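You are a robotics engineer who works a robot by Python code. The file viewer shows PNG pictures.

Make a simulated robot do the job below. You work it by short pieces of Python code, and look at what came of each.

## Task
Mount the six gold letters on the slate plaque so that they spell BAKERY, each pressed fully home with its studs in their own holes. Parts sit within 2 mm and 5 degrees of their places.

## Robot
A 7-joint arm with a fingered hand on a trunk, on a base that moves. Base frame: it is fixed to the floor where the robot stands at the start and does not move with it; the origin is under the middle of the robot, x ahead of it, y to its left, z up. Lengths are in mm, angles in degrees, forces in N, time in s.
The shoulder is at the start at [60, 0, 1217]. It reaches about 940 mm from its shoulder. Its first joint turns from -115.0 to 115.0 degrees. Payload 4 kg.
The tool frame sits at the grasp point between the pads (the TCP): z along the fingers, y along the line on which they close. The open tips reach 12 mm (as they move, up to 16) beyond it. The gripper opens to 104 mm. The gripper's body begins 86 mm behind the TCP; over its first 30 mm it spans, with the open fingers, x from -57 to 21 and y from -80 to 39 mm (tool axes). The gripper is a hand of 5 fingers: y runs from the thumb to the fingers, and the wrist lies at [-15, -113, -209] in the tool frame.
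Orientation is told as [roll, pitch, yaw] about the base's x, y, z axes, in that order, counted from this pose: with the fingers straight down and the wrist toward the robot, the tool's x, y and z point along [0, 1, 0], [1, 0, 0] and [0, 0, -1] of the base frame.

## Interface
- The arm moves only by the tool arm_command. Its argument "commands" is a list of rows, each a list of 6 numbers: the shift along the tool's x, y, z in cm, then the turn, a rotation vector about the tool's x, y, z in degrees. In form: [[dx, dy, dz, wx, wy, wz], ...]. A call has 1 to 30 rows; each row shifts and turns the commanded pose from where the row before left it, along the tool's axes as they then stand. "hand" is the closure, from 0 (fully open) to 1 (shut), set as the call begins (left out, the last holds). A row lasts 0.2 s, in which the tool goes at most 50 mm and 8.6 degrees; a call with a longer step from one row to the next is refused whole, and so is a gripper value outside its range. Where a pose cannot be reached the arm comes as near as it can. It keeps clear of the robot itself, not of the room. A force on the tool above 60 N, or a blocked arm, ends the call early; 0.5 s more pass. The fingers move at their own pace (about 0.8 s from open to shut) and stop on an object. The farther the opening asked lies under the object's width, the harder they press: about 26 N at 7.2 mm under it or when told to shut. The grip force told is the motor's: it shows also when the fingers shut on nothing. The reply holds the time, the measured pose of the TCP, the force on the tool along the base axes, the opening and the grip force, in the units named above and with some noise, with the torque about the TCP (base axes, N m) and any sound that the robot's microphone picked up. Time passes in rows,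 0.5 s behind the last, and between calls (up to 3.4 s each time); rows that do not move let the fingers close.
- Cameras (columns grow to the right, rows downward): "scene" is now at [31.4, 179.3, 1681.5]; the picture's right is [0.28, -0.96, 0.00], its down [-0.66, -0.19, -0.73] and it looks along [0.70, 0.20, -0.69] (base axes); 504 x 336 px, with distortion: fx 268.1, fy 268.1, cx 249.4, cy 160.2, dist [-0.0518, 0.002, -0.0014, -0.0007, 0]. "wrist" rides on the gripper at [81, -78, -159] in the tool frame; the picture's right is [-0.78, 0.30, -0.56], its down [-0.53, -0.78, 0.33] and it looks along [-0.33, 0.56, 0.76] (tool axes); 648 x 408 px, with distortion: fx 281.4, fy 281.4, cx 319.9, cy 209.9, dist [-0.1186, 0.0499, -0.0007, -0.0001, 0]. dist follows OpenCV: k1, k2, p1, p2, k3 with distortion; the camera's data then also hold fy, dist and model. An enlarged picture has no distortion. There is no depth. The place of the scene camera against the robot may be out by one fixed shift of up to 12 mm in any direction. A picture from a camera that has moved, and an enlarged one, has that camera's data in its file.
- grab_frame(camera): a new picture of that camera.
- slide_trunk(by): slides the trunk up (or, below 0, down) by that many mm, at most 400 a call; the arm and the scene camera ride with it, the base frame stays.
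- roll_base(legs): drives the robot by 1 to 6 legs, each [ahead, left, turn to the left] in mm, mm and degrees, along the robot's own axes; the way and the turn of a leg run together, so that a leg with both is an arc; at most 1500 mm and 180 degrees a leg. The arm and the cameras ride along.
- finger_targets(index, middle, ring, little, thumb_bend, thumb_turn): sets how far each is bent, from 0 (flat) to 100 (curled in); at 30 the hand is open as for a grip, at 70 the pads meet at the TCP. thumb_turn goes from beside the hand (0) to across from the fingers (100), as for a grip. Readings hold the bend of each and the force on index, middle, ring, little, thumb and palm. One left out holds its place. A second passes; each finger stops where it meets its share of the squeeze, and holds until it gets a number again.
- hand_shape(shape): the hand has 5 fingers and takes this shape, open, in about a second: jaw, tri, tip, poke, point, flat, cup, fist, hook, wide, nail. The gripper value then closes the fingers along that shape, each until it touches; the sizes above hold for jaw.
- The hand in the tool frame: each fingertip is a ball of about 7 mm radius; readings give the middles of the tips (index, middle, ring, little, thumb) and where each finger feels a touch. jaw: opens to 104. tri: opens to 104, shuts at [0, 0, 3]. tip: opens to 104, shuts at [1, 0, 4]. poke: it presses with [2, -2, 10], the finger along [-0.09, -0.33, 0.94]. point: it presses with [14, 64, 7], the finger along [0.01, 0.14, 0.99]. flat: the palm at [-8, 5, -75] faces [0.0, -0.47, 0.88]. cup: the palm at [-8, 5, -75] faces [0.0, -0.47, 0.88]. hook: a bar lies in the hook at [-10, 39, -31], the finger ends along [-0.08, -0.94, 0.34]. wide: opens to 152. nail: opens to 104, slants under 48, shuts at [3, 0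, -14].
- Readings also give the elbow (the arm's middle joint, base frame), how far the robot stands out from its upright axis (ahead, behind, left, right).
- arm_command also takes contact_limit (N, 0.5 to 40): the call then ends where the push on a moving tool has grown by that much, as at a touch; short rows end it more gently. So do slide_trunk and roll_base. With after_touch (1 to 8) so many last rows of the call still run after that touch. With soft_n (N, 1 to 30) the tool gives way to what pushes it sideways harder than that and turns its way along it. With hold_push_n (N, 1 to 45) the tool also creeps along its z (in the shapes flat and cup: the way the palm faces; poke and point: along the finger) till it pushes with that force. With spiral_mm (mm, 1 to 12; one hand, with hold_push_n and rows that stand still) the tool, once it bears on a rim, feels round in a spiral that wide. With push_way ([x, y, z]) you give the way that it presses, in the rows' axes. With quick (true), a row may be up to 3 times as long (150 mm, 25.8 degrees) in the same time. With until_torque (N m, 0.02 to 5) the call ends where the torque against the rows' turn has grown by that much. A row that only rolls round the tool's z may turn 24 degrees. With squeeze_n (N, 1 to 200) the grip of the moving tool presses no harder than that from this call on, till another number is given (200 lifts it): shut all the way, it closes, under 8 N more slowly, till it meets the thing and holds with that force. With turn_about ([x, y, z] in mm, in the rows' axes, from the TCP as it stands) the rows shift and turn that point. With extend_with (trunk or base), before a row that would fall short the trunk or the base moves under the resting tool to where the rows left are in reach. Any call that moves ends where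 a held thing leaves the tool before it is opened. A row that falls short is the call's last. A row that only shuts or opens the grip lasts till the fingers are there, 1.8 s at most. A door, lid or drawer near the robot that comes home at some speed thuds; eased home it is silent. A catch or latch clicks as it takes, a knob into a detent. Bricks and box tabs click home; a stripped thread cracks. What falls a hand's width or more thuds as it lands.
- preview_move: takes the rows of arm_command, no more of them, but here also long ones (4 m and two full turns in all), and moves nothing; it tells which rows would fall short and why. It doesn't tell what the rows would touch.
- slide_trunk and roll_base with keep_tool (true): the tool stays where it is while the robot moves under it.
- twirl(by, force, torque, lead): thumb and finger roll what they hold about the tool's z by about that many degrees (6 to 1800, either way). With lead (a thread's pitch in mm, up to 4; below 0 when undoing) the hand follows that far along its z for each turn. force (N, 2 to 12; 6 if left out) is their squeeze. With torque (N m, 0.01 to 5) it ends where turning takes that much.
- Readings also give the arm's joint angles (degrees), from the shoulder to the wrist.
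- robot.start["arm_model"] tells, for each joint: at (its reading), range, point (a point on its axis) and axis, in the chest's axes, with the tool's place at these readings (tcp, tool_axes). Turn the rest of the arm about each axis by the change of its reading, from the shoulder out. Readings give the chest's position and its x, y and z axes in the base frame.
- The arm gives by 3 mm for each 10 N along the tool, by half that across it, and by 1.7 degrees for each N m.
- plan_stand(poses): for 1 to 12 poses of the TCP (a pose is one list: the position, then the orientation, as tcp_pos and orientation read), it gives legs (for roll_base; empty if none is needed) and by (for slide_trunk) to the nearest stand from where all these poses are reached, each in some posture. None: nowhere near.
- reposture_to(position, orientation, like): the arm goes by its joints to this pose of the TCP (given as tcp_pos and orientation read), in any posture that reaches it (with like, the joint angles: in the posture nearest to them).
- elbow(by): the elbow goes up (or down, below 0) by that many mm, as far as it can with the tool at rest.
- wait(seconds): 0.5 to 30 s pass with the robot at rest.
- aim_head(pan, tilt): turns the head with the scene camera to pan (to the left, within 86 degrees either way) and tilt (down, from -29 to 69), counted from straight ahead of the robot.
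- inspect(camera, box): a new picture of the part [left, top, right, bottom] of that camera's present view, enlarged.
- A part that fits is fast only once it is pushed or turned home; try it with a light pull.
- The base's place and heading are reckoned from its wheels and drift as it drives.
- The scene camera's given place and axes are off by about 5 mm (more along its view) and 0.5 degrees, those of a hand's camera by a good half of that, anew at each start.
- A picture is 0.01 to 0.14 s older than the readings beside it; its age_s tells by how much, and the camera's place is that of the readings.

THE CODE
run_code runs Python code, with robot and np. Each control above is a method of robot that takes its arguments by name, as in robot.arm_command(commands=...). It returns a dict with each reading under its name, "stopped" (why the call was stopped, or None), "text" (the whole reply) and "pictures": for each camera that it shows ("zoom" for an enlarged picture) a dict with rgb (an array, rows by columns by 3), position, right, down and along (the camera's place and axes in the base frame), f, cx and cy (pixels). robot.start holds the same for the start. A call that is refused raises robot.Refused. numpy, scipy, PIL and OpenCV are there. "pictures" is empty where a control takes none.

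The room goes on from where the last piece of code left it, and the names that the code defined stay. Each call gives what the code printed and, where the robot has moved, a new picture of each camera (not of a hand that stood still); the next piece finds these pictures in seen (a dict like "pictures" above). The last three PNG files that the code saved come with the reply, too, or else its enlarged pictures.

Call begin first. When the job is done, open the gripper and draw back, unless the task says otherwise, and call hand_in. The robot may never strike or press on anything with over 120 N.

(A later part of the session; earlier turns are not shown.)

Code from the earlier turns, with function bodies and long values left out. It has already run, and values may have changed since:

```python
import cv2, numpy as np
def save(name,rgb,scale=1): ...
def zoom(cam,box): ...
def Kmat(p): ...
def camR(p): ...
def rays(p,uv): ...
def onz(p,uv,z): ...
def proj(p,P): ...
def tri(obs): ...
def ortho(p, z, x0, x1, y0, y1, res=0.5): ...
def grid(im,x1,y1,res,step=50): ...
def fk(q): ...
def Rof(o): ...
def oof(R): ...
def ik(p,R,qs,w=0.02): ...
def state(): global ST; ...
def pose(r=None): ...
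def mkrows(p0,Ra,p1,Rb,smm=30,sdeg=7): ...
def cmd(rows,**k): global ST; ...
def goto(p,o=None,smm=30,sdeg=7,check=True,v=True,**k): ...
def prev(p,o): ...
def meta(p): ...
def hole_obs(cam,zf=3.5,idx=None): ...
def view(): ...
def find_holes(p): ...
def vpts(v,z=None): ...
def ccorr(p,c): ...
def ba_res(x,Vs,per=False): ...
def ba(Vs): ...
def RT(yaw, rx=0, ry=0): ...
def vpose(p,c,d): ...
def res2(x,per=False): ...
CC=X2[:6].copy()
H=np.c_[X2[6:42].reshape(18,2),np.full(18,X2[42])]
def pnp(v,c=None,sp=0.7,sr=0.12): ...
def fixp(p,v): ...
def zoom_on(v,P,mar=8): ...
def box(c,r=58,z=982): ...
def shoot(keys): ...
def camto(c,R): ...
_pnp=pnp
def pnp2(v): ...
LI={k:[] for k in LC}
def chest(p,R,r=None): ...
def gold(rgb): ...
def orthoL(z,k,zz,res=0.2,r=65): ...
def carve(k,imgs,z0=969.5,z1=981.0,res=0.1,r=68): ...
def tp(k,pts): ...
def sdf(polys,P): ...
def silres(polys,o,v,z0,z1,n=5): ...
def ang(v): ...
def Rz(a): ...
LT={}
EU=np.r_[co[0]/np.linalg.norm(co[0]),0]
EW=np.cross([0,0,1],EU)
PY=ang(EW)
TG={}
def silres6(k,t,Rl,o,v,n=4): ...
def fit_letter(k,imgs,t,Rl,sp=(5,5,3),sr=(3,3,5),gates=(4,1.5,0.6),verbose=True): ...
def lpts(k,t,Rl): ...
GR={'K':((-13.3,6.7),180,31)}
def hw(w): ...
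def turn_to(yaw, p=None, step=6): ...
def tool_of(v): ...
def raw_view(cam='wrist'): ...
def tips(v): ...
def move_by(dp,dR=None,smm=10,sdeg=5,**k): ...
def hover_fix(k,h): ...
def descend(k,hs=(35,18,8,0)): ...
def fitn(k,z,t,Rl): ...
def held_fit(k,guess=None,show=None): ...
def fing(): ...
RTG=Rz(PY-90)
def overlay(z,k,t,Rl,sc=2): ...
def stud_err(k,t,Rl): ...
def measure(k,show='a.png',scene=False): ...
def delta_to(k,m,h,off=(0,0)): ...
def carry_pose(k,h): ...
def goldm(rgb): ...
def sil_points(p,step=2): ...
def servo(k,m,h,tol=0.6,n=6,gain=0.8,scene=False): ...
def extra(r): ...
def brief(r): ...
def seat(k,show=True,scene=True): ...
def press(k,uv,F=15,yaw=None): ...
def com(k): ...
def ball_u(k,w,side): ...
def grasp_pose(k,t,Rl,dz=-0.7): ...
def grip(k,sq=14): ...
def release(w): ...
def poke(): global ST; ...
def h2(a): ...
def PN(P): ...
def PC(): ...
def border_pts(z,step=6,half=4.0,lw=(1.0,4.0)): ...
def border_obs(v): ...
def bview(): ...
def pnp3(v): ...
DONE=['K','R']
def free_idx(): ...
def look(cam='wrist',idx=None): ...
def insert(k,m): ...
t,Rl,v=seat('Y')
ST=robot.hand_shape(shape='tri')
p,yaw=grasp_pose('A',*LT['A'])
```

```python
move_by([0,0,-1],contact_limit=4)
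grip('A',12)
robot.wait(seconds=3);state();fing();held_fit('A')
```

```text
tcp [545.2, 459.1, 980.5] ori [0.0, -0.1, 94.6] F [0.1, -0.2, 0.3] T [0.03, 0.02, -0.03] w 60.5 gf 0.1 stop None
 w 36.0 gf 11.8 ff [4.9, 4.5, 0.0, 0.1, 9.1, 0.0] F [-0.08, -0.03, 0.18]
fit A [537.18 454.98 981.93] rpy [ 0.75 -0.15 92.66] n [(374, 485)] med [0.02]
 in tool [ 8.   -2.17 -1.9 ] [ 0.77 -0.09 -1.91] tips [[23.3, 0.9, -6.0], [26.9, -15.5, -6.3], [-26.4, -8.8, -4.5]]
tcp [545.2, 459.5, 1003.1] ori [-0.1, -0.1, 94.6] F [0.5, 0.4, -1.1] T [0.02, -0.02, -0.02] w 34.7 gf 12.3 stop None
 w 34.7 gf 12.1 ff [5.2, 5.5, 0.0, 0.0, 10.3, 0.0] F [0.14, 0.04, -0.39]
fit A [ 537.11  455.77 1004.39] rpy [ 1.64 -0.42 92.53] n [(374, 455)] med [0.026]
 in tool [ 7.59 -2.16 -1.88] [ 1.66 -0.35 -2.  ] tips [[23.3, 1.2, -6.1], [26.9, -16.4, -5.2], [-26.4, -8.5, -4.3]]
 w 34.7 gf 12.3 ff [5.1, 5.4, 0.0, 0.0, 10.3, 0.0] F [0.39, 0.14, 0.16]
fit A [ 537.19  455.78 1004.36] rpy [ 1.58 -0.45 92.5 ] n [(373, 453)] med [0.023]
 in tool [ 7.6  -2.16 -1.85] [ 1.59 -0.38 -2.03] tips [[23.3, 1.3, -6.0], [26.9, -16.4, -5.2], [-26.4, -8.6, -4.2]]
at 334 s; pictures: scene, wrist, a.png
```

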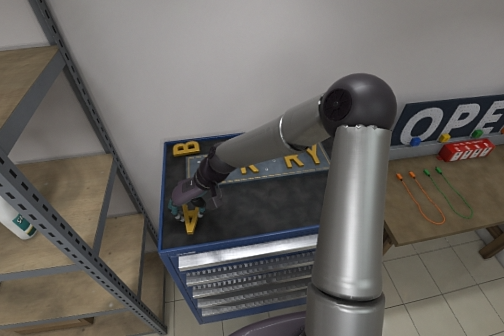

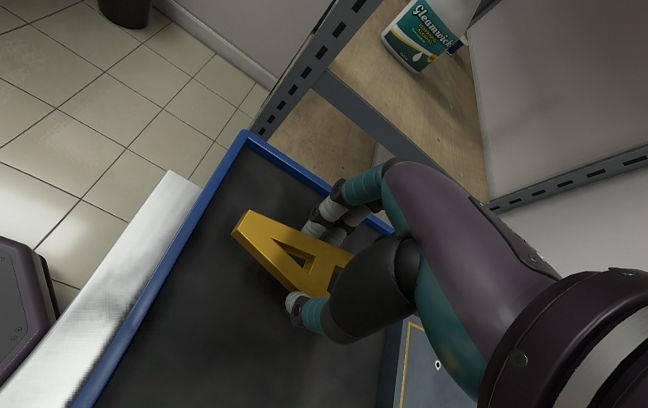

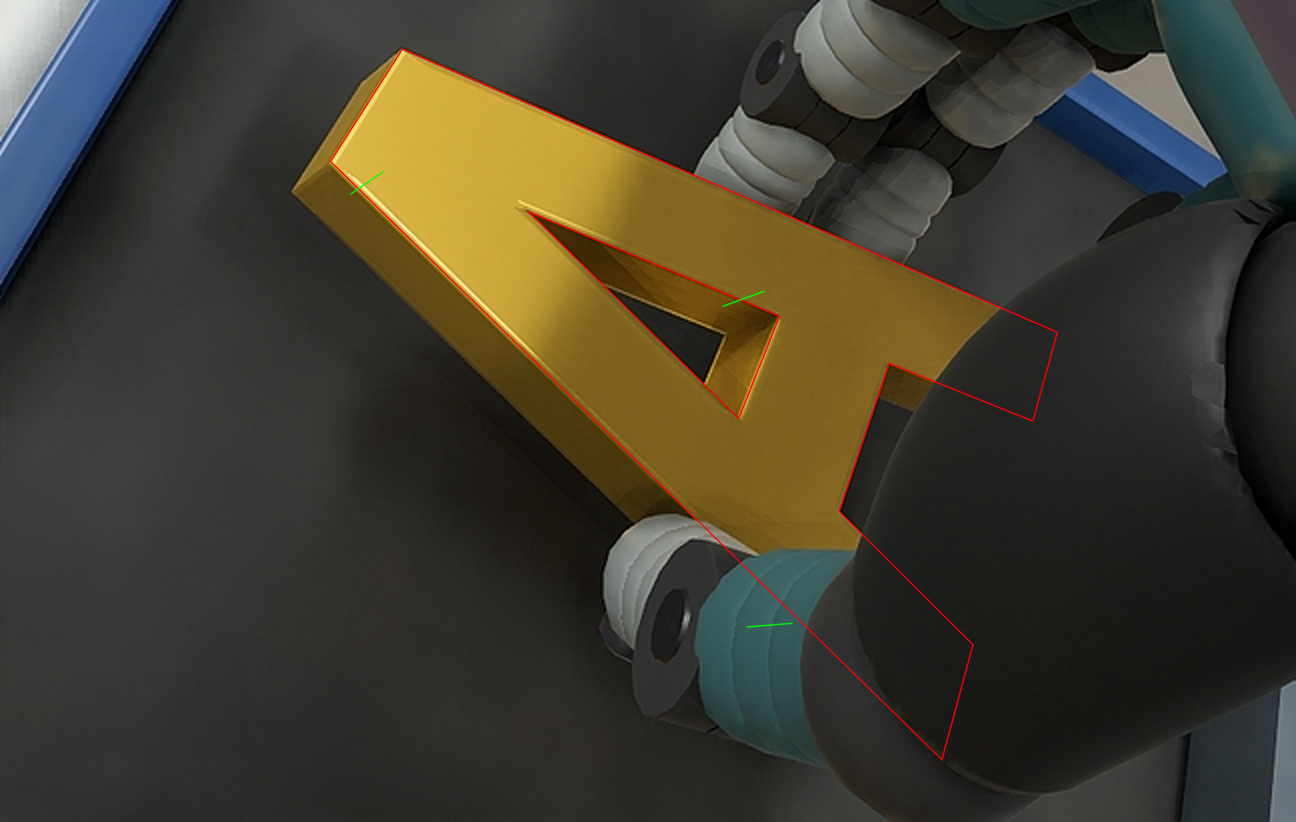

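```python
move_by([40,-20,70],smm=20)
turn_to(50,[700,370,1100]);turn_to(-10,[740,360,1100]);turn_to(-80,[745,360,1075])
held_fit('A')
p,Rt=carry_pose('A',30);print(p,oof(Rt),prev(p,Rt)[:150])
goto(p,Rt,smm=10);state();print(ST['joint angles'],ST['elbow'])
m=measure('A')
```

```text
tcp [585.8, 441.1, 1073.9] ori [-0.1, -0.1, 94.5] F [0.7, -0.4, -1.2] T [0.0, 0.02, 0.04] w 34.0 gf 12.1 stop None
tcp [700.6, 370.1, 1101.4] ori [0.0, -0.1, 50.0] F [0.6, 0.2, -0.6] T [-0.01, 0.02, -0.01] w 34.1 gf 12.3 stop None q [12.6, 35.1, 22.4, 90.1, 21.2, 28.8, -55.8] elbow [361.3, 160.0, 1499.1]
tcp [739.0, 356.8, 1099.8] ori [0.0, 0.1, -10.1] F [-0.4, 0.4, -0.4] T [0.0, -0.01, 0.03] w 34.5 gf 11.7 stop None q [-40.1, 41.0, -38.9, 87.2, 11.2, 26.4, 25.1] elbow [313.1, 348.7, 1478.1]
tcp [744.5, 362.4, 1073.0] ori [-0.2, -0.4, -79.8] F [0.6, 0.1, 0.2] T [0.0, 0.01, 0.02] w 34.6 gf 11.8 stop None q [-44.0, 69.2, -61.5, 54.0, 18.5, 80.3, 91.6] elbow [364.3, 435.5, 1337.8]
fit A [ 752.12  364.48 1074.59] rpy [ -0.92  -0.64 -82.2 ] n [(310, 678)] med [0.043]
 in tool [ 7.6  -1.84 -0.82] [-0.8  -0.27 -2.55] tips [[23.1, 1.4, -4.1], [26.8, -16.0, -4.8], [-25.8, -8.3, -3.6]]
[ 744.86  358.35 1029.94] [  0.81   0.24 -80.01] every row is in reach
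fingertips at the last pose, as now bent (base frame): [[757.0, 338.0, 1028.0], [741.0, 332.0, 1027.0], [718.0, 356.0, 1097.0], 
tcp [745.1, 357.8, 1032.1] ori [0.7, 0.3, -80.1] F [0.4, -0.3, 0.1] T [0.0, 0.01, 0.0] w 34.6 gf 12.1 stop None
[-44.1, 71.8, -59.9, 56.7, 19.8, 75.2, 93.8] [364.8, 439.9, 1320.7]
wrist holes [0, 2, 3, 9, 11] rms 0.017 d [ 2.6  -0.41 -1.06 -0.1   0.01  0.07] border [  0  21  60 119] res 0.02 shift [ 0.15  0.11 -0.1 ]
fit A [ 753.6   359.48 1032.46] rpy [  0.03   0.   -82.67] n [(379, 870)] med [0.039]
 stud err (right,up,height) [[2.25, 1.32, 31.61], [2.12, 1.35, 31.57], [2.18, 1.29, 31.58]] rot [ 0.03  0.   -0.1 ]
at 345 s; pictures: scene, wrist, a.png
```

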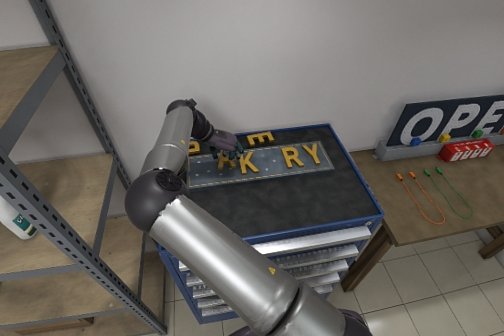

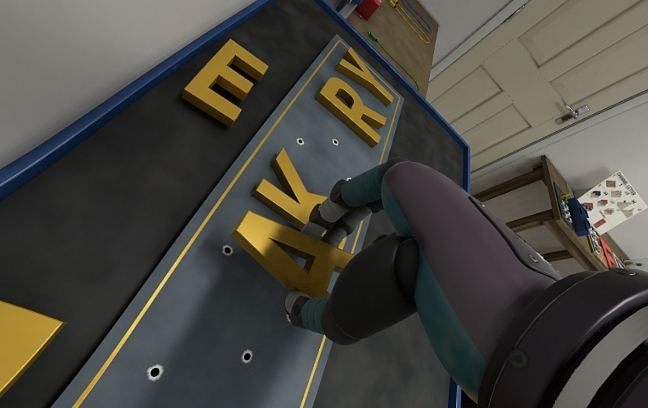

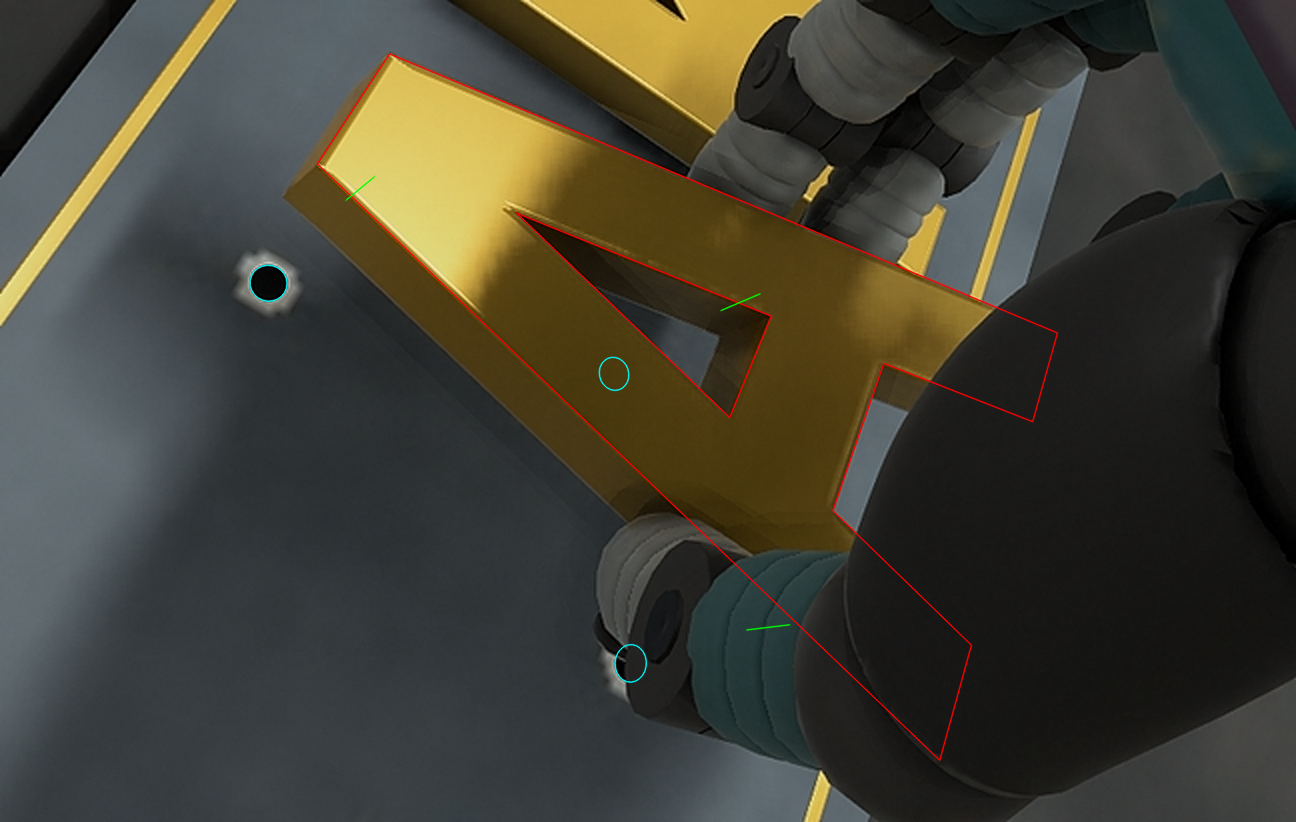

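```python
m,ok=insert('A',m)
```

```text
tcp [745.3, 359.7, 1007.0] ori [0.7, 0.3, -80.1] F [1.1, 0.2, -0.6] T [-0.05, -0.01, 0.01] w 34.6 gf 11.5 stop None
wrist holes [0, 2, 9, 11] rms 0.015 d [ 1.59  0.36  0.36 -0.03  0.05  0.09] border [  0  19  57 117] res 0.02 shift [ 0.05  0.12 -0.12]
fit A [ 753.48  361.89 1008.38] rpy [  0.73   0.18 -82.37] n [(389, 839)] med [0.034]
 stud err (right,up,height) [[-0.44, 1.78, 8.02], [-0.21, 1.71, 7.18], [-0.25, 1.83, 7.33]] rot [0.73 0.18 0.2 ]
cmd [ 0.19 -1.37 -4.86] [-0.66 -0.16 -0.18]
tcp [745.4, 359.0, 1003.2] ori [0.3, 0.3, -80.1] F [0.3, 0.3, -0.6] T [0.01, 0.02, -0.02] w 34.6 gf 12.2 stop None
wrist holes [0, 2, 9, 10, 11] rms 0.013 d [ 0.64 -0.26  0.08  0.03 -0.04  0.07] border [  0  18  58 117] res 0.02 shift [-0.02  0.09 -0.1 ]
fit A [ 752.35  361.14 1004.25] rpy [ -0.12   0.39 -82.48] n [(387, 823)] med [0.034]
 stud err (right,up,height) [[0.16, 0.24, 3.29], [0.26, 0.2, 3.57], [0.25, 0.26, 3.29]] rot [-0.12  0.39  0.09]
cmd [-0.34 -0.26 -1.23] [ 0.11 -0.35 -0.08]
tcp [743.1, 360.1, 1002.2] ori [0.3, 0.3, -80.1] F [0.3, 0.4, 0.3] T [-0.02, 0.03, 0.03] w 34.2 gf 12.1 stop None
wrist holes [0, 2, 9, 10, 11] rms 0.017 d [ 0.94  0.17 -0.37  0.11 -0.09 -0.02] border [  0  18  57 116] res 0.03 shift [-0.07  0.09 -0.09]
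fit A [ 751.61  361.68 1003.02] rpy [  1.2   -0.07 -80.65] n [(381, 795)] med [0.031]
 stud err (right,up,height) [[-1.59, 0.05, 2.99], [0.76, -0.57, 1.49], [0.09, 0.58, 1.96]] rot [ 1.2  -0.07  1.92]
cmd [0.01 0.24 0.  ] [-1.08  0.05 -1.73]
tcp [742.9, 360.0, 1002.1] ori [-0.9, -0.2, -81.8] F [-0.2, 0.3, -1.1] T [-0.02, -0.01, -0.02] w 34.5 gf 11.6 stop None
wrist holes [0, 2, 9, 10, 11] rms 0.019 d [ 1.02 -0.72  0.56  0.04  0.04  0.02] border [  0  17  61 115] res 0.02 shift [-0.08  0.1  -0.09]
fit A [ 752.08  361.45 1002.81] rpy [  0.09  -0.97 -84.19] n [(390, 769)] med [0.032]
 stud err (right,up,height) [[1.54, 0.06, 1.99], [-0.44, 0.65, 1.55], [0.13, -0.35, 2.17]] rot [ 0.09 -0.97 -1.62]
cmd [0.15 0.01 0.04] [-0.07  0.87  1.46]
tcp [742.9, 358.4, 1002.5] ori [-0.9, 0.8, -80.8] F [-0.3, 0.7, -0.7] T [-0.02, -0.02, 0.0] w 34.6 gf 11.7 stop None
wrist holes [0, 2, 9, 10, 11] rms 0.016 d [ 1.64 -0.47  0.31  0.06  0.13 -0.02] border [  0  18  61 115] res 0.02 shift [-0.07  0.06 -0.05]
fit A [ 751.62  361.38 1003.01] rpy [  0.12   0.42 -82.47] n [(382, 776)] med [0.031]
 stud err (right,up,height) [[-0.19, -0.36, 2.22], [-0.07, -0.4, 2.22], [-0.09, -0.34, 2.0]] rot [0.12 0.42 0.1 ]
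aligned
tcp [742.4, 358.2, 994.0] ori [-0.9, 0.8, -80.8] F [-0.9, -0.1, 0.2] T [0.06, 0.01, 0.0] w 34.8 gf 11.7 stop None
 w 34.8 gf 12.1 ff [4.5, 6.2, 0.1, 0.0, 10.8, 0.1] F [0.27, 0.33, -0.12]
wrist holes [0, 2, 9, 10, 11] rms 0.015 d [-0.15  0.16  1.49 -0.04 -0.08 -0.  ] border [  0  17  60 115] res 0.02 shift [-0.07  0.11 -0.1 ]
fit A [751.54 360.65 994.98] rpy [  0.54   0.61 -82.48] n [(386, 755)] med [0.025]
scene holes [0, 1, 2, 9, 10, 11] rms 0.027 d [ 2.4  -2.36 -3.86 -0.06 -0.07 -0.37] 
 wrist only [[0.45, -0.38, -5.51], [0.55, -0.41, -5.96], [0.54, -0.36, -6.14]]
fit A [751.68 360.7  995.09] rpy [  0.05   0.76 -82.68] n [(386, 755), (146, 1475)] med [0.025, 0.074]
 stud err (right,up,height) [[0.51, -0.42, -5.76], [0.37, -0.39, -5.55], [0.43, -0.45, -5.99]] rot [ 0.05  0.76 -0.11]
at 355 s; pictures: scene, wrist, b.png, a.png
```

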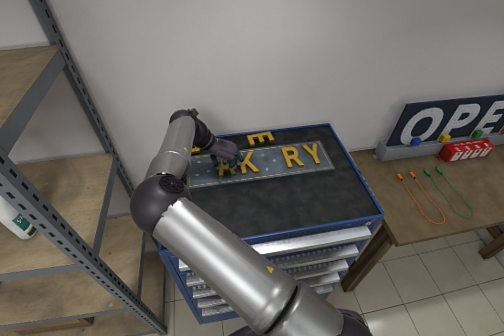

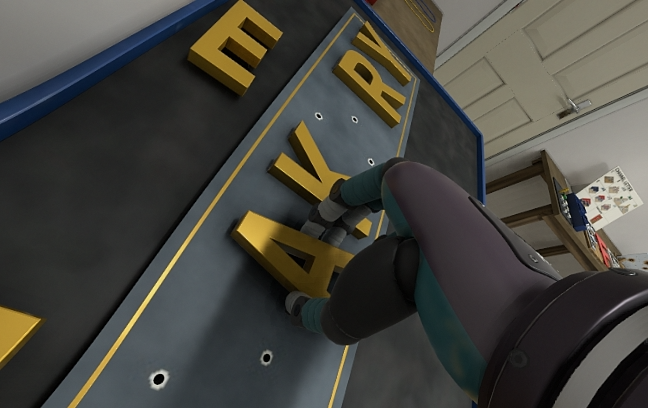

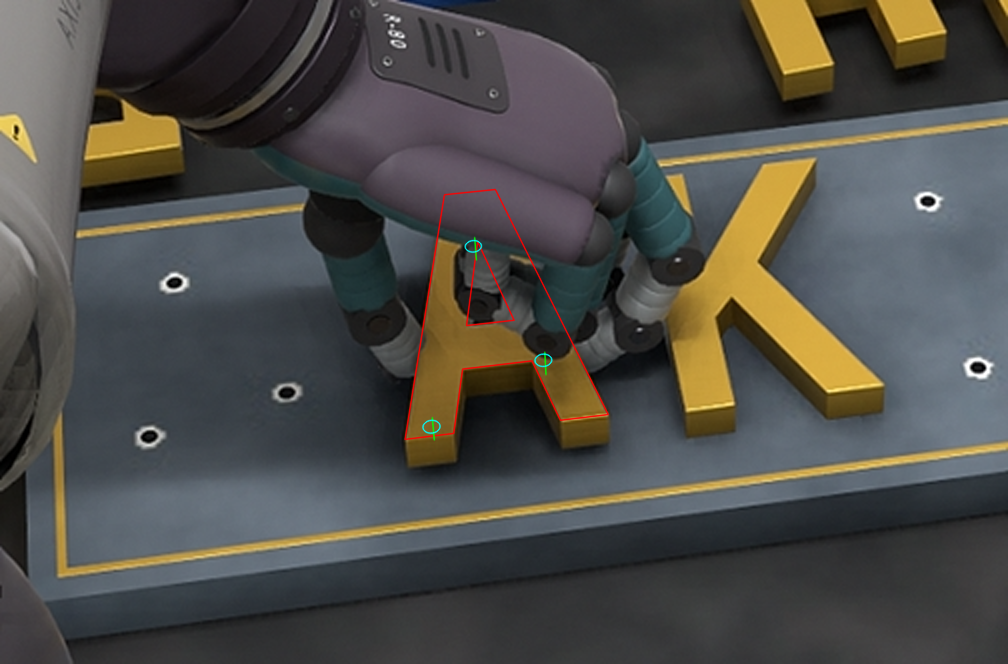

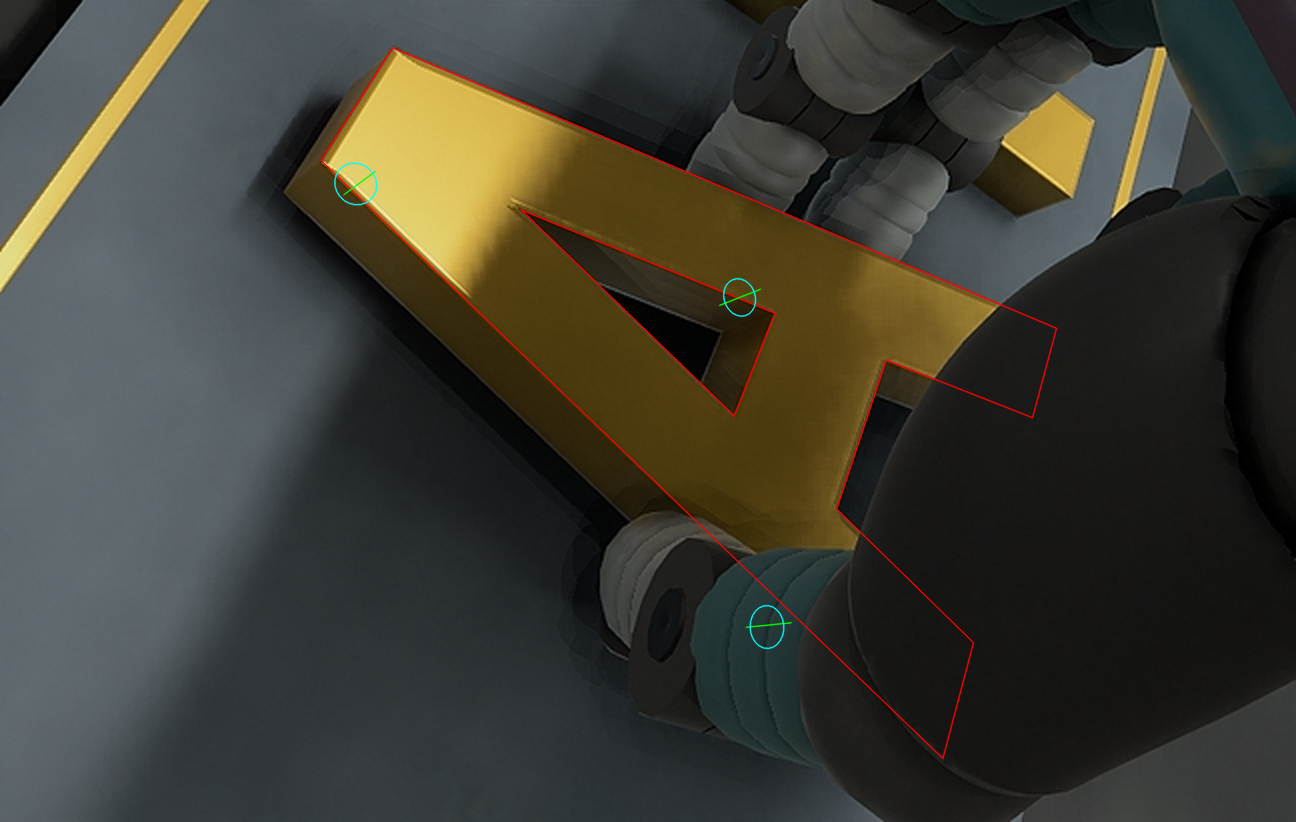

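```python
move_by([0,0,-1.5],smm=1,contact_limit=4)
release(50);state()
t,Rl,v=seat('A',scene=False)
assert stud_err('A',t,Rl)[:,2].max()<-6
DONE.append('A')
poke();press('A',(0,-15),yaw=-80)
move_by([-25,10,25],smm=10);state()
t,Rl,v=seat('A')
```

```text
tcp [742.8, 359.1, 992.8] ori [-0.9, 0.8, -80.8] F [-0.5, 0.2, -0.9] T [-0.01, -0.04, 0.0] w 34.6 gf 12.6 stop None
tcp [742.8, 359.4, 992.9] ori [-0.9, 0.8, -80.8] F [0.3, 1.3, -0.8] T [0.0, 0.01, 0.01] w 51.0 gf 0.0 stop None
tcp [742.9, 359.8, 1009.7] ori [-0.9, 0.8, -80.8] F [0.1, 0.4, 0.9] T [-0.02, -0.03, 0.0] w 51.0 gf 0.1 stop None
tcp [742.2, 357.2, 1045.1] ori [-0.7, 0.9, -80.7] F [-0.2, 1.1, -0.2] T [0.01, -0.01, 0.0] w 51.0 gf 0.0 stop None
wrist holes [0, 2, 9, 11] rms 0.014 d [ 0.24 -1.79 -0.27 -0.02  0.03 -0.02] border [  0  22  72 120] res 0.02 shift [ 0.07  0.09 -0.07]
fit A [751.4  361.27 990.9 ] rpy [  0.46  -0.49 -82.48] n [(509, 1116)] med [0.024]
 wrist only [[0.25, -0.47, -9.65], [0.35, -0.5, -10.38], [0.34, -0.45, -9.92]]
 stud err (right,up,height) [[0.25, -0.47, -9.65], [0.35, -0.5, -10.38], [0.34, -0.45, -9.92]] rot [ 0.46 -0.49  0.09]
wrist holes [0, 2, 9, 10, 11] rms 0.012 d [ 1.16  0.1   0.35  0.03  0.03 -0.01] border [  0  19  54 120] res 0.02 shift [ 0.    0.06 -0.06]
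 tip off [-2.19 -0.53 -6.16]
tcp [733.6, 359.5, 1003.2] ori [-0.1, 0.0, -79.9] F [0.1, 0.6, 0.3] T [0.0, -0.01, -0.02] w 0.0 gf 0.0 stop None
 NOTE ['heard: snap', "stopped in row 8: the force on the tool changed by as much as was asked; the commanded pose now lies on the row's line, as far along as the tool got"]
tcp [734.6, 358.3, 1003.3] ori [0.2, -0.5, -79.9] F [-0.5, -0.8, 2.2] T [-0.02, 0.02, -0.03] w 0.0 gf 0.0 stop stopped in row 8: the force on the tool changed by as much as was asked; the commanded pose now lies on the row's line, as far along as the tool got
 w 0.0 gf 0.0 ff [0.4, 0.1, 0.1, 0.0, 0.1, 0.0] F [0.25, -0.09, 1.8]
wrist holes [0, 2, 9, 10, 11] rms 0.022 d [ 1.85 -0.71 -0.7  -0.07 -0.01 -0.04] border [  0  18  54 118] res 0.02 shift [-0.02  0.14 -0.14]
 tip in letter [ -3.27 -14.2    8.66]
tcp [734.6, 360.5, 1023.9] ori [0.3, 0.1, -79.9] F [-0.3, 0.6, -0.3] T [0.01, 0.01, 0.0] w 0.0 gf 0.1 stop None
tcp [708.2, 371.5, 1047.8] ori [0.3, 0.0, -79.9] F [-0.9, -1.8, -0.2] T [-0.03, -0.06, 0.02] w 0.0 gf 0.0 stop None
wrist holes [0, 1, 2, 9, 10, 11] rms 0.022 d [ 1.17 -0.39 -0.88 -0.13  0.07 -0.04] border [ 14  21 100 121] res 0.02 shift [ 0.06  0.07 -0.03]
fit A [751.99 361.27 991.01] rpy [  0.17  -0.24 -82.54] n [(552, 1184)] med [0.039]
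 wrist only [[0.27, 0.01, -9.75], [0.3, -0.0, -10.04], [0.31, 0.02, -9.84]]
scene holes [0, 1, 2, 9, 10, 11] rms 0.020 d [ 2.78 -2.26 -3.31 -0.06 -0.02 -0.37] 
fit A [752.13 361.4  991.32] rpy [ -0.46  -0.1  -82.78] n [(554, 1184), (145, 1583)] med [0.058, 0.075]
 stud err (right,up,height) [[0.27, -0.08, -9.88], [0.0, -0.01, -9.35], [0.1, -0.14, -9.45]] rot [-0.46 -0.1  -0.21]
at 371 s; pictures: scene, wrist, b.png, a.png
```

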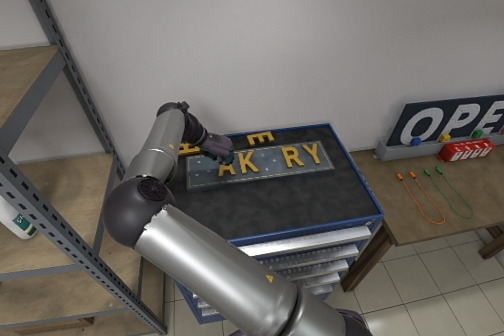

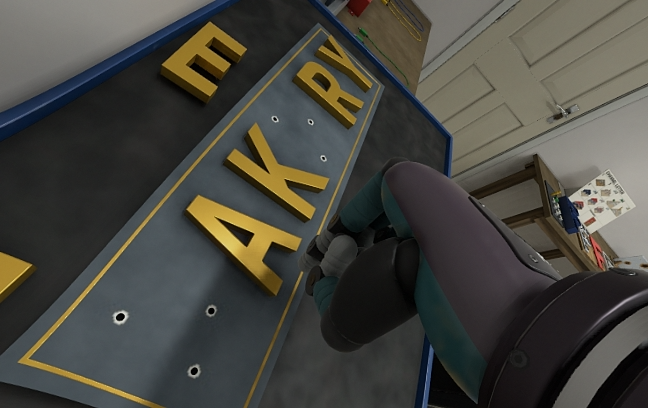

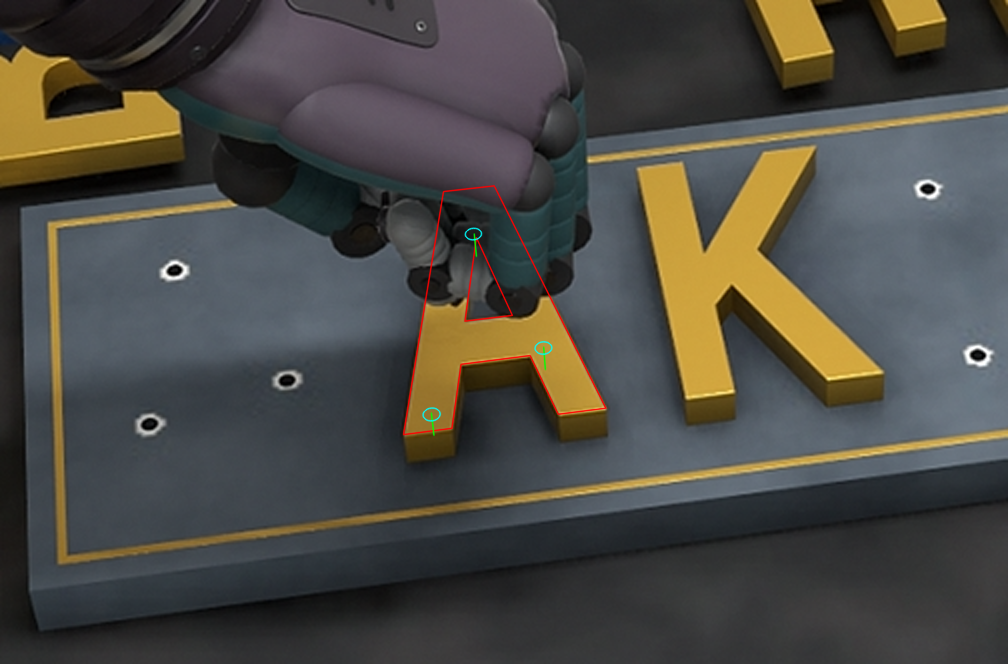

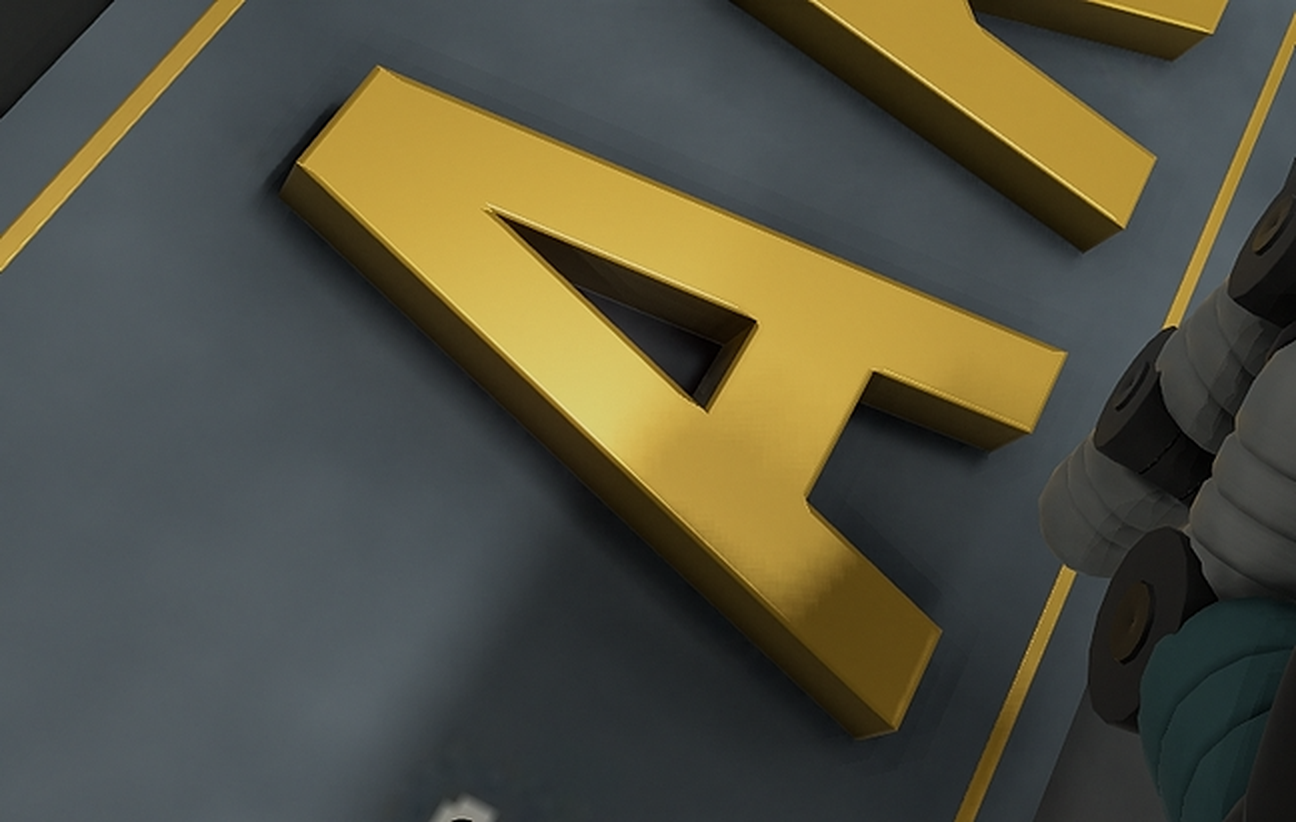

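```python
move_by([-20,0,60],smm=20)
turn_to(0,[720,260,1130]);turn_to(70,[700,220,1120])
GR['E']=((10,0),-90,95);GR['B']=((-13,0),90,95)
TILT={'E':12,'B':12}
def grasp_full(k,t,Rl,dz=-1.5):
    g,a,w=GR[k];yaw=(ang(Rl[:,0])+a+180)%360-180
    Rt=RT(yaw,0,-TILT.get(k,0));c=t+Rl@np.array([*g,0])+[0,0,dz-3.5]
    return c-Rt@[0,0,3.5],Rt
for k in 'EB':
    p,Rt=grasp_full(k,*LT[k]);print(k,p,oof(Rt),PN(p))
    for fw,lf in [(0,0),(45,0),(45,100),(45,180)]:
        for dzt in (0,):
            pc,Rc=chest(p-fw*EW+lf*EU,Rt);q,e=ik(pc,Rc,np.array([30,65,35,50,5,80,-100.]))
            C=np.array(ST['chest axes']).T;pts=[C@a+ST['chest position']+fw*EW-lf*EU for a in fk(q)[2]]
            print('  ',fw,lf,q.round(0),round(e,1),'j6',PN(pts[5]).round(0),'j7',PN(pts[6]).round(0),'elbow',PN(pts[3]).round(0))
print(PN(np.array([*ST['robot x, y, heading'][:2],0])))
robot.aim_head(pan=-10,tilt=68);vs=raw_view('scene');save('a.png',vs['full']['rgb'],2.5)
```

```text
tcp [688.1, 370.7, 1108.8] ori [0.3, 0.1, -79.9] F [-0.2, 0.6, 0.4] T [-0.02, 0.01, 0.01] w 0.0 gf 0.1 stop None
tcp [721.7, 258.5, 1129.0] ori [-0.1, 0.0, 0.4] F [-0.5, 1.0, -0.2] T [0.02, 0.0, 0.02] w 0.0 gf 0.1 stop None q [-17.4, 27.7, -22.0, 96.3, 13.4, 21.2, -2.5] elbow [307.7, 246.8, 1522.9]
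tcp [701.0, 221.0, 1119.2] ori [-0.1, 0.1, 69.8] F [0.0, 0.0, -0.6] T [0.0, 0.0, 0.02] w 0.0 gf 0.1 stop None q [30.7, 38.5, 23.3, 81.4, 26.3, 55.3, -89.3] elbow [359.3, 95.2, 1486.6]
E [887.68 225.97 979.42] [-12.     0.   103.72] [-109.28  909.45  979.42]
   0 0 [  15.   90.   47.    4.   -8.   86. -114.] 22.9 j6 [   0.  865. 1188.] j7 [ -42.  875. 1133.] elbow [ -69.  522. 1208.]
   45 0 [  22.   83.   41.   24.   -2.   79. -114.] 0.0 j6 [   7.  893. 1187.] j7 [ -36.  900. 1133.] elbow [ -29.  551. 1254.]
   45 100 [  23.   90.   42.    4.   -4.   93. -120.] 12.4 j6 [   1.  878. 1188.] j7 [ -42.  887. 1133.] elbow [-120.  551. 1209.]
   45 180 [  29.   90.   51.    4.  -14.   93. -125.] 38.4 j6 [ -15.  849. 1190.] j7 [ -56.  861. 1135.] elbow [-167.  535. 1209.]
B [844.28 507.93 979.42] [-12.    0.   99.5] [-394.49  902.87  979.42]
   0 0 [ -9.  90.  37.   4.  -1.  71. -92.] 5.4 j6 [-279.  871. 1187.] j7 [-322.  882. 1132.] elbow [-210.  529. 1209.]
   45 0 [  1.  77.  38.  38.  -0.  55. -91.] 0.0 j6 [-280.  878. 1187.] j7 [-323.  888. 1133.] elbow [-152.  569. 1290.]
   45 100 [ 12.  75.  41.  43.  -2.  57. -98.] 0.0 j6 [-280.  878. 1187.] j7 [-323.  888. 1133.] elbow [-187.  560. 1299.]
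   45 180 [  19.   76.   42.   42.   -3.   62. -103.] 0.0 j6 [-280.  878. 1187.] j7 [-323.  888. 1133.] elbow [-226.  550. 1295.]
[-155.16  120.17    0.  ]
at 381 s; pictures: scene, wrist, a.png
```

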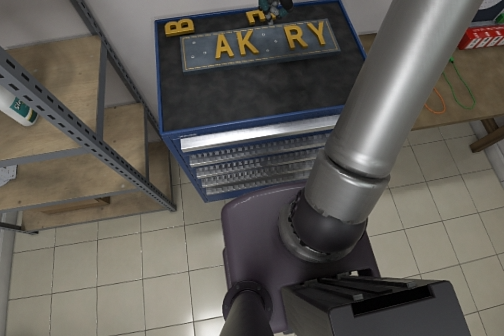

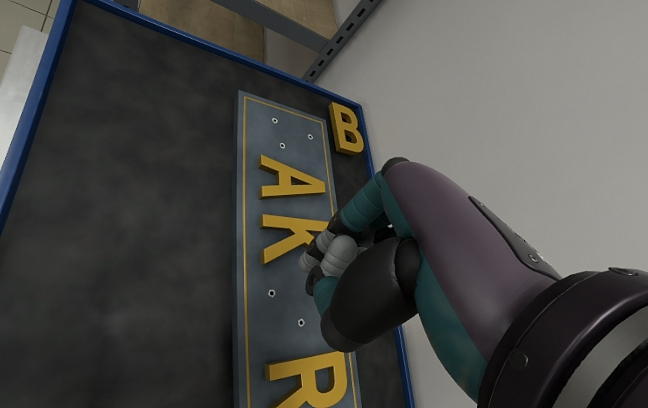

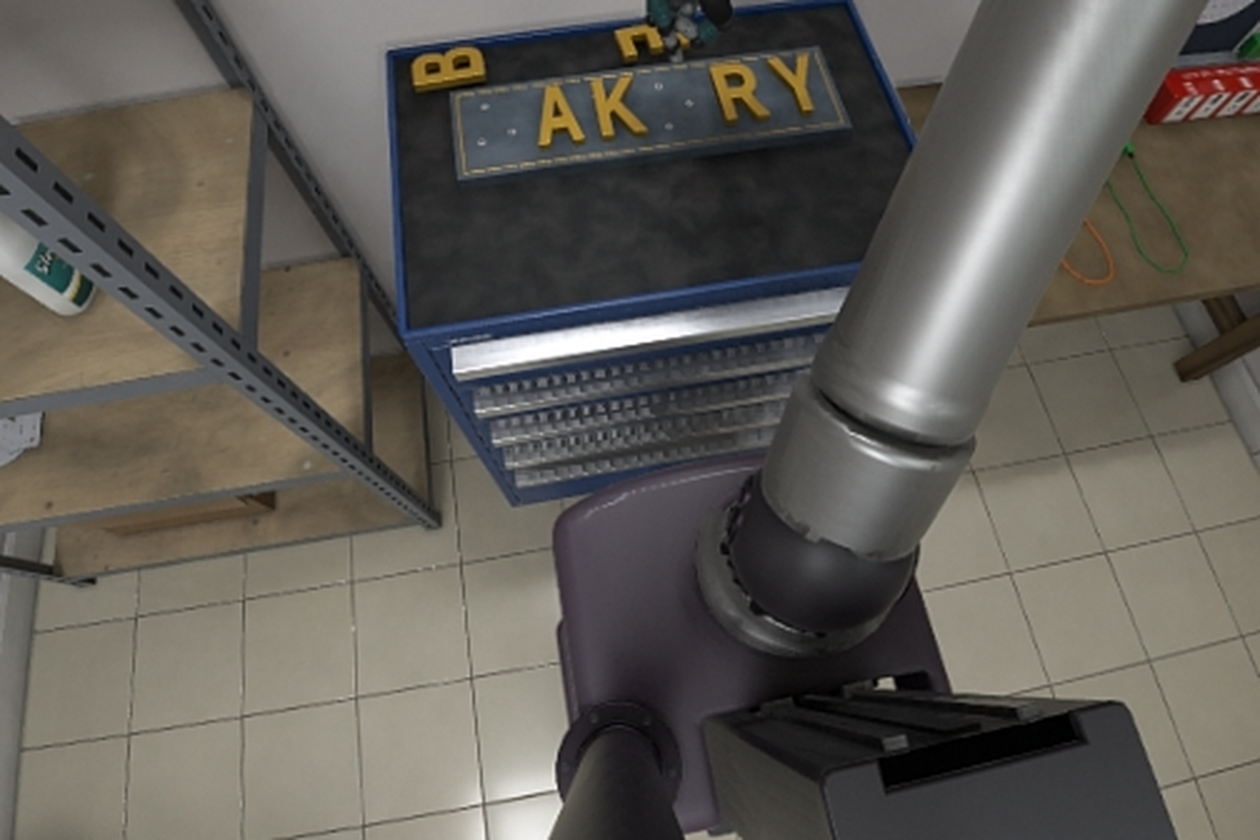

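```python
vs=look('scene');fs=fixp(vs['full'],vs)
print(PN(onz(fs,[(403/2.5,336/2.5)],969)[0]))
P,e=tri([(LI['A'][0],(164,362)),(fs,(454/2.5,371/2.5))]);print(PN(P),e)
for zz in (930,900,870): print(zz,PN(onz(LI['A'][0],[(164,362)],zz)[0]),PN(onz(fs,[(454/2.5,376/2.5)],zz)[0]))
print(PN(onz(fs,[(515/2.5,505/2.5)],0)[0]))
```

```text
scene holes [0, 1, 2, 9, 10, 11] rms 0.020 d [ 2.96 -2.35 -3.5  -0.19 -0.09 -0.26] 
[-476.14  516.22  969.  ]
[-431.19  484.11  926.31] [0.45072283886201536, 0.4507228388619597]
930 [-430.34  486.18  930.  ] [-430.55  475.76  930.  ]
900 [-441.13  469.39  900.  ] [-436.29  490.42  900.  ]
870 [-451.92  452.6   870.  ] [-442.03  505.08  870.  ]
[-487.6   552.22    0.  ]
at 381 s; pictures: 1128_zoom.png, 1129_zoom.png
```

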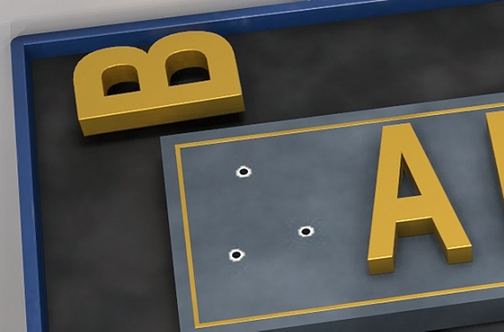

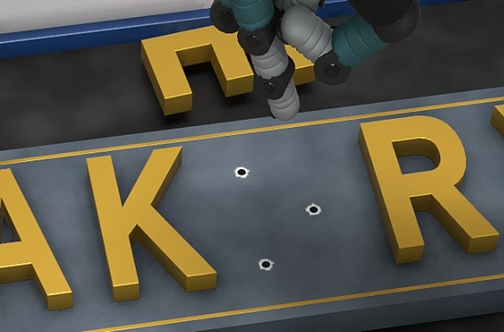

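```python
ST=robot.roll_base(legs=[[50,-15,0]]);print(brief(ST),ST['robot x, y, heading'])
robot.aim_head(pan=-8,tilt=48)
def rereg(ds):
    # ds: views whose pose was fitted with a loose prior; move the world model into the readings' frame
    global H,TG,LT,EU,EW,RTG,PY
    a=-np.mean([v['d'][5] for v in ds]);Rr=Rz(a)
    tt=np.mean([ccorr(v['full'],CC)[0]-Rr@v['o'] for v in ds],0);tt[2]=0
    H=H@Rr.T+tt;TG={k:Rr@p+tt for k,p in TG.items()};LT={k:(Rr@p+tt,Rr@R_) for k,(p,R_) in LT.items()}
    EU=Rr@EU;EW=Rr@EW;RTG=Rr@RTG;PY+=a;print('rereg',a,tt,'plaque',PC(),PY)
def loose():
    state();v=hole_obs('wrist',3.5,free_idx());_pnp(v,sp=8,sr=0.5);print(sorted(v['obs']),v['rms'],v['d']);return v
ds=[loose()]
goto([720,250,1110],[0,0,40]);ds.append(loose())
goto([740,270,1110],[0,0,85]);ds.append(loose())
```

```text
tcp [753.8, 212.7, 1119.3] ori [-0.1, 0.1, 69.8] F [0.1, -0.5, 0.5] T [-0.03, 0.01, 0.0] w 0.0 gf 0.0 stop None [154.5, 163.0, 7.8]
[0, 1, 2, 9, 10, 11] 0.017336932088756703 [ 0.4  -0.88  0.33 -0.07 -0.03  0.11]
tcp [719.0, 250.2, 1109.9] ori [0.0, -0.1, 39.9] F [0.2, 0.1, 0.8] T [0.0, -0.03, -0.04] w 0.0 gf 0.0 stop None
[0, 1, 2, 10, 11] 0.010509618758169097 [ 0.37 -0.69  0.47 -0.01 -0.02  0.05]
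tcp [740.6, 270.0, 1110.1] ori [0.0, 0.3, 85.1] F [-0.1, -0.3, 0.2] T [-0.02, -0.04, 0.01] w 0.0 gf 0.1 stop None
[0, 1, 2, 9, 10, 11] 0.016745901314844828 [ 0.2   0.18  0.63 -0.04 -0.05  0.06]
at 388 s; pictures: scene, wrist, 1140_zoom.png, 1144_zoom.png, 1145_zoom.png
```

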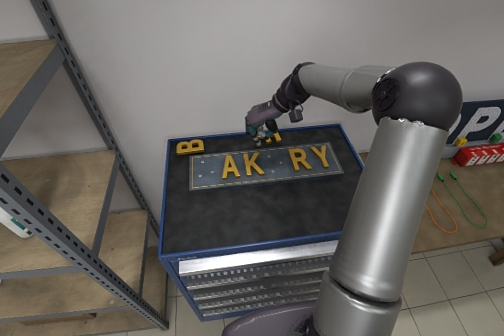

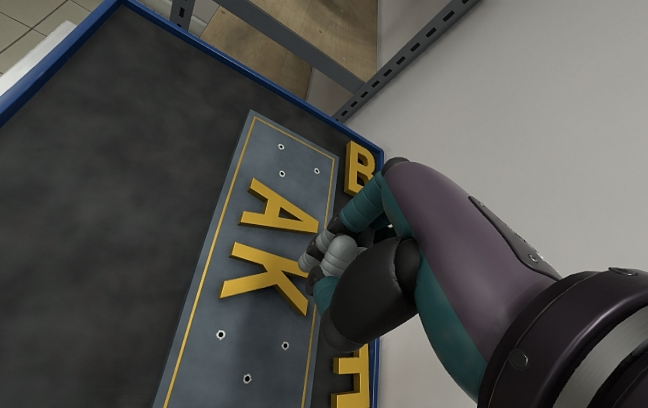

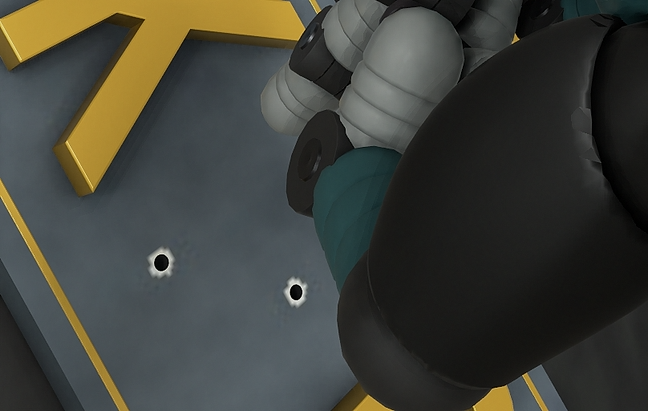

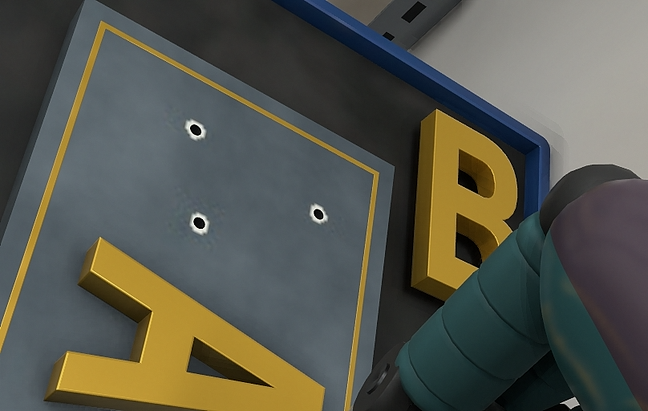

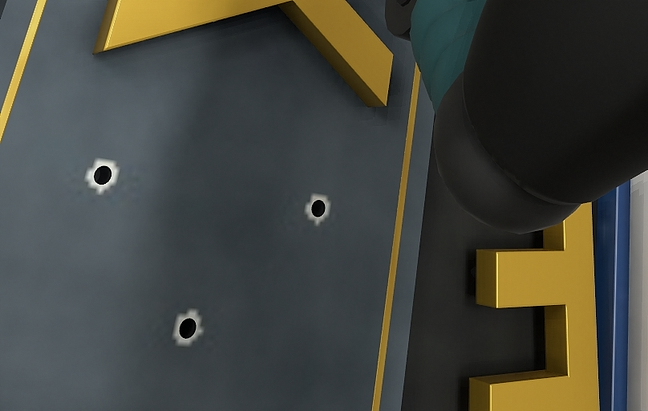

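```python
rereg(ds)
ST=robot.hand_shape(shape='tri');cmd([[0]*6]*5,hand=0);print(ST['fingertips'])
p,Rt=grasp_full('E',*LT['E'],dz=-2.5)
print(prev(p+[-60,0,60],Rt)[:100],prev(p+[0,0,50],Rt)[:100],prev(p,Rt))
goto(p+[-70,0,60],Rt,smm=15);print(ST['joint angles'])
goto(p+[0,0,45],Rt,smm=5,contact_limit=5);print(ST['joint angles'])
state();vs=raw_view('scene');save('a.png',zoom_on(vs,[p+[0,100,0],p+[0,-200,300]],mar=5)['rgb'],2)
```

```text
rereg -0.07566261006139667 [-0.6   1.31  0.  ] plaque [767.28 242.66 978.88] 7.354380293979717
[[8.7, 58.8, 2.4], [-9.5, 58.7, 4.3], [-24.9, -7.1, -54.8], [-37.4, -8.4, -60.8], [0.6, -60.3, 2.9]]
every row is in reach
fingertips at the last pose, as now bent (base frame): [[806.0, 282.0, 1034.0] every row is in reach
fingertips at the last pose, as now bent (base frame): [[866.0, 282.0, 1025.0] every row is in reach
fingertips at the last pose, as now bent (base frame): [[866.0, 282.0, 975.0], [883.0, 286.0, 977.0], [902.0, 222.0, 1038.0], [912.0, 224.0, 1047.0], [902.0, 168.0, 977.0]]
tcp [815.8, 227.6, 1037.7] ori [-11.8, -0.1, 103.7] F [0.4, -0.3, 0.0] T [0.03, 0.01, -0.01] w 98.8 gf 0.0 stop None
[28.1, 59.8, 29.9, 60.7, 14.5, 65.5, -118.0]
tcp [890.3, 224.7, 1024.9] ori [-12.4, -0.1, 103.6] F [-0.2, 0.0, 0.5] T [-0.01, 0.0, 0.02] w 98.8 gf 0.1 stop None
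[20.2, 74.5, 28.0, 30.8, 12.1, 78.2, -114.6]
at 397 s; pictures: scene, wrist, a.png
```

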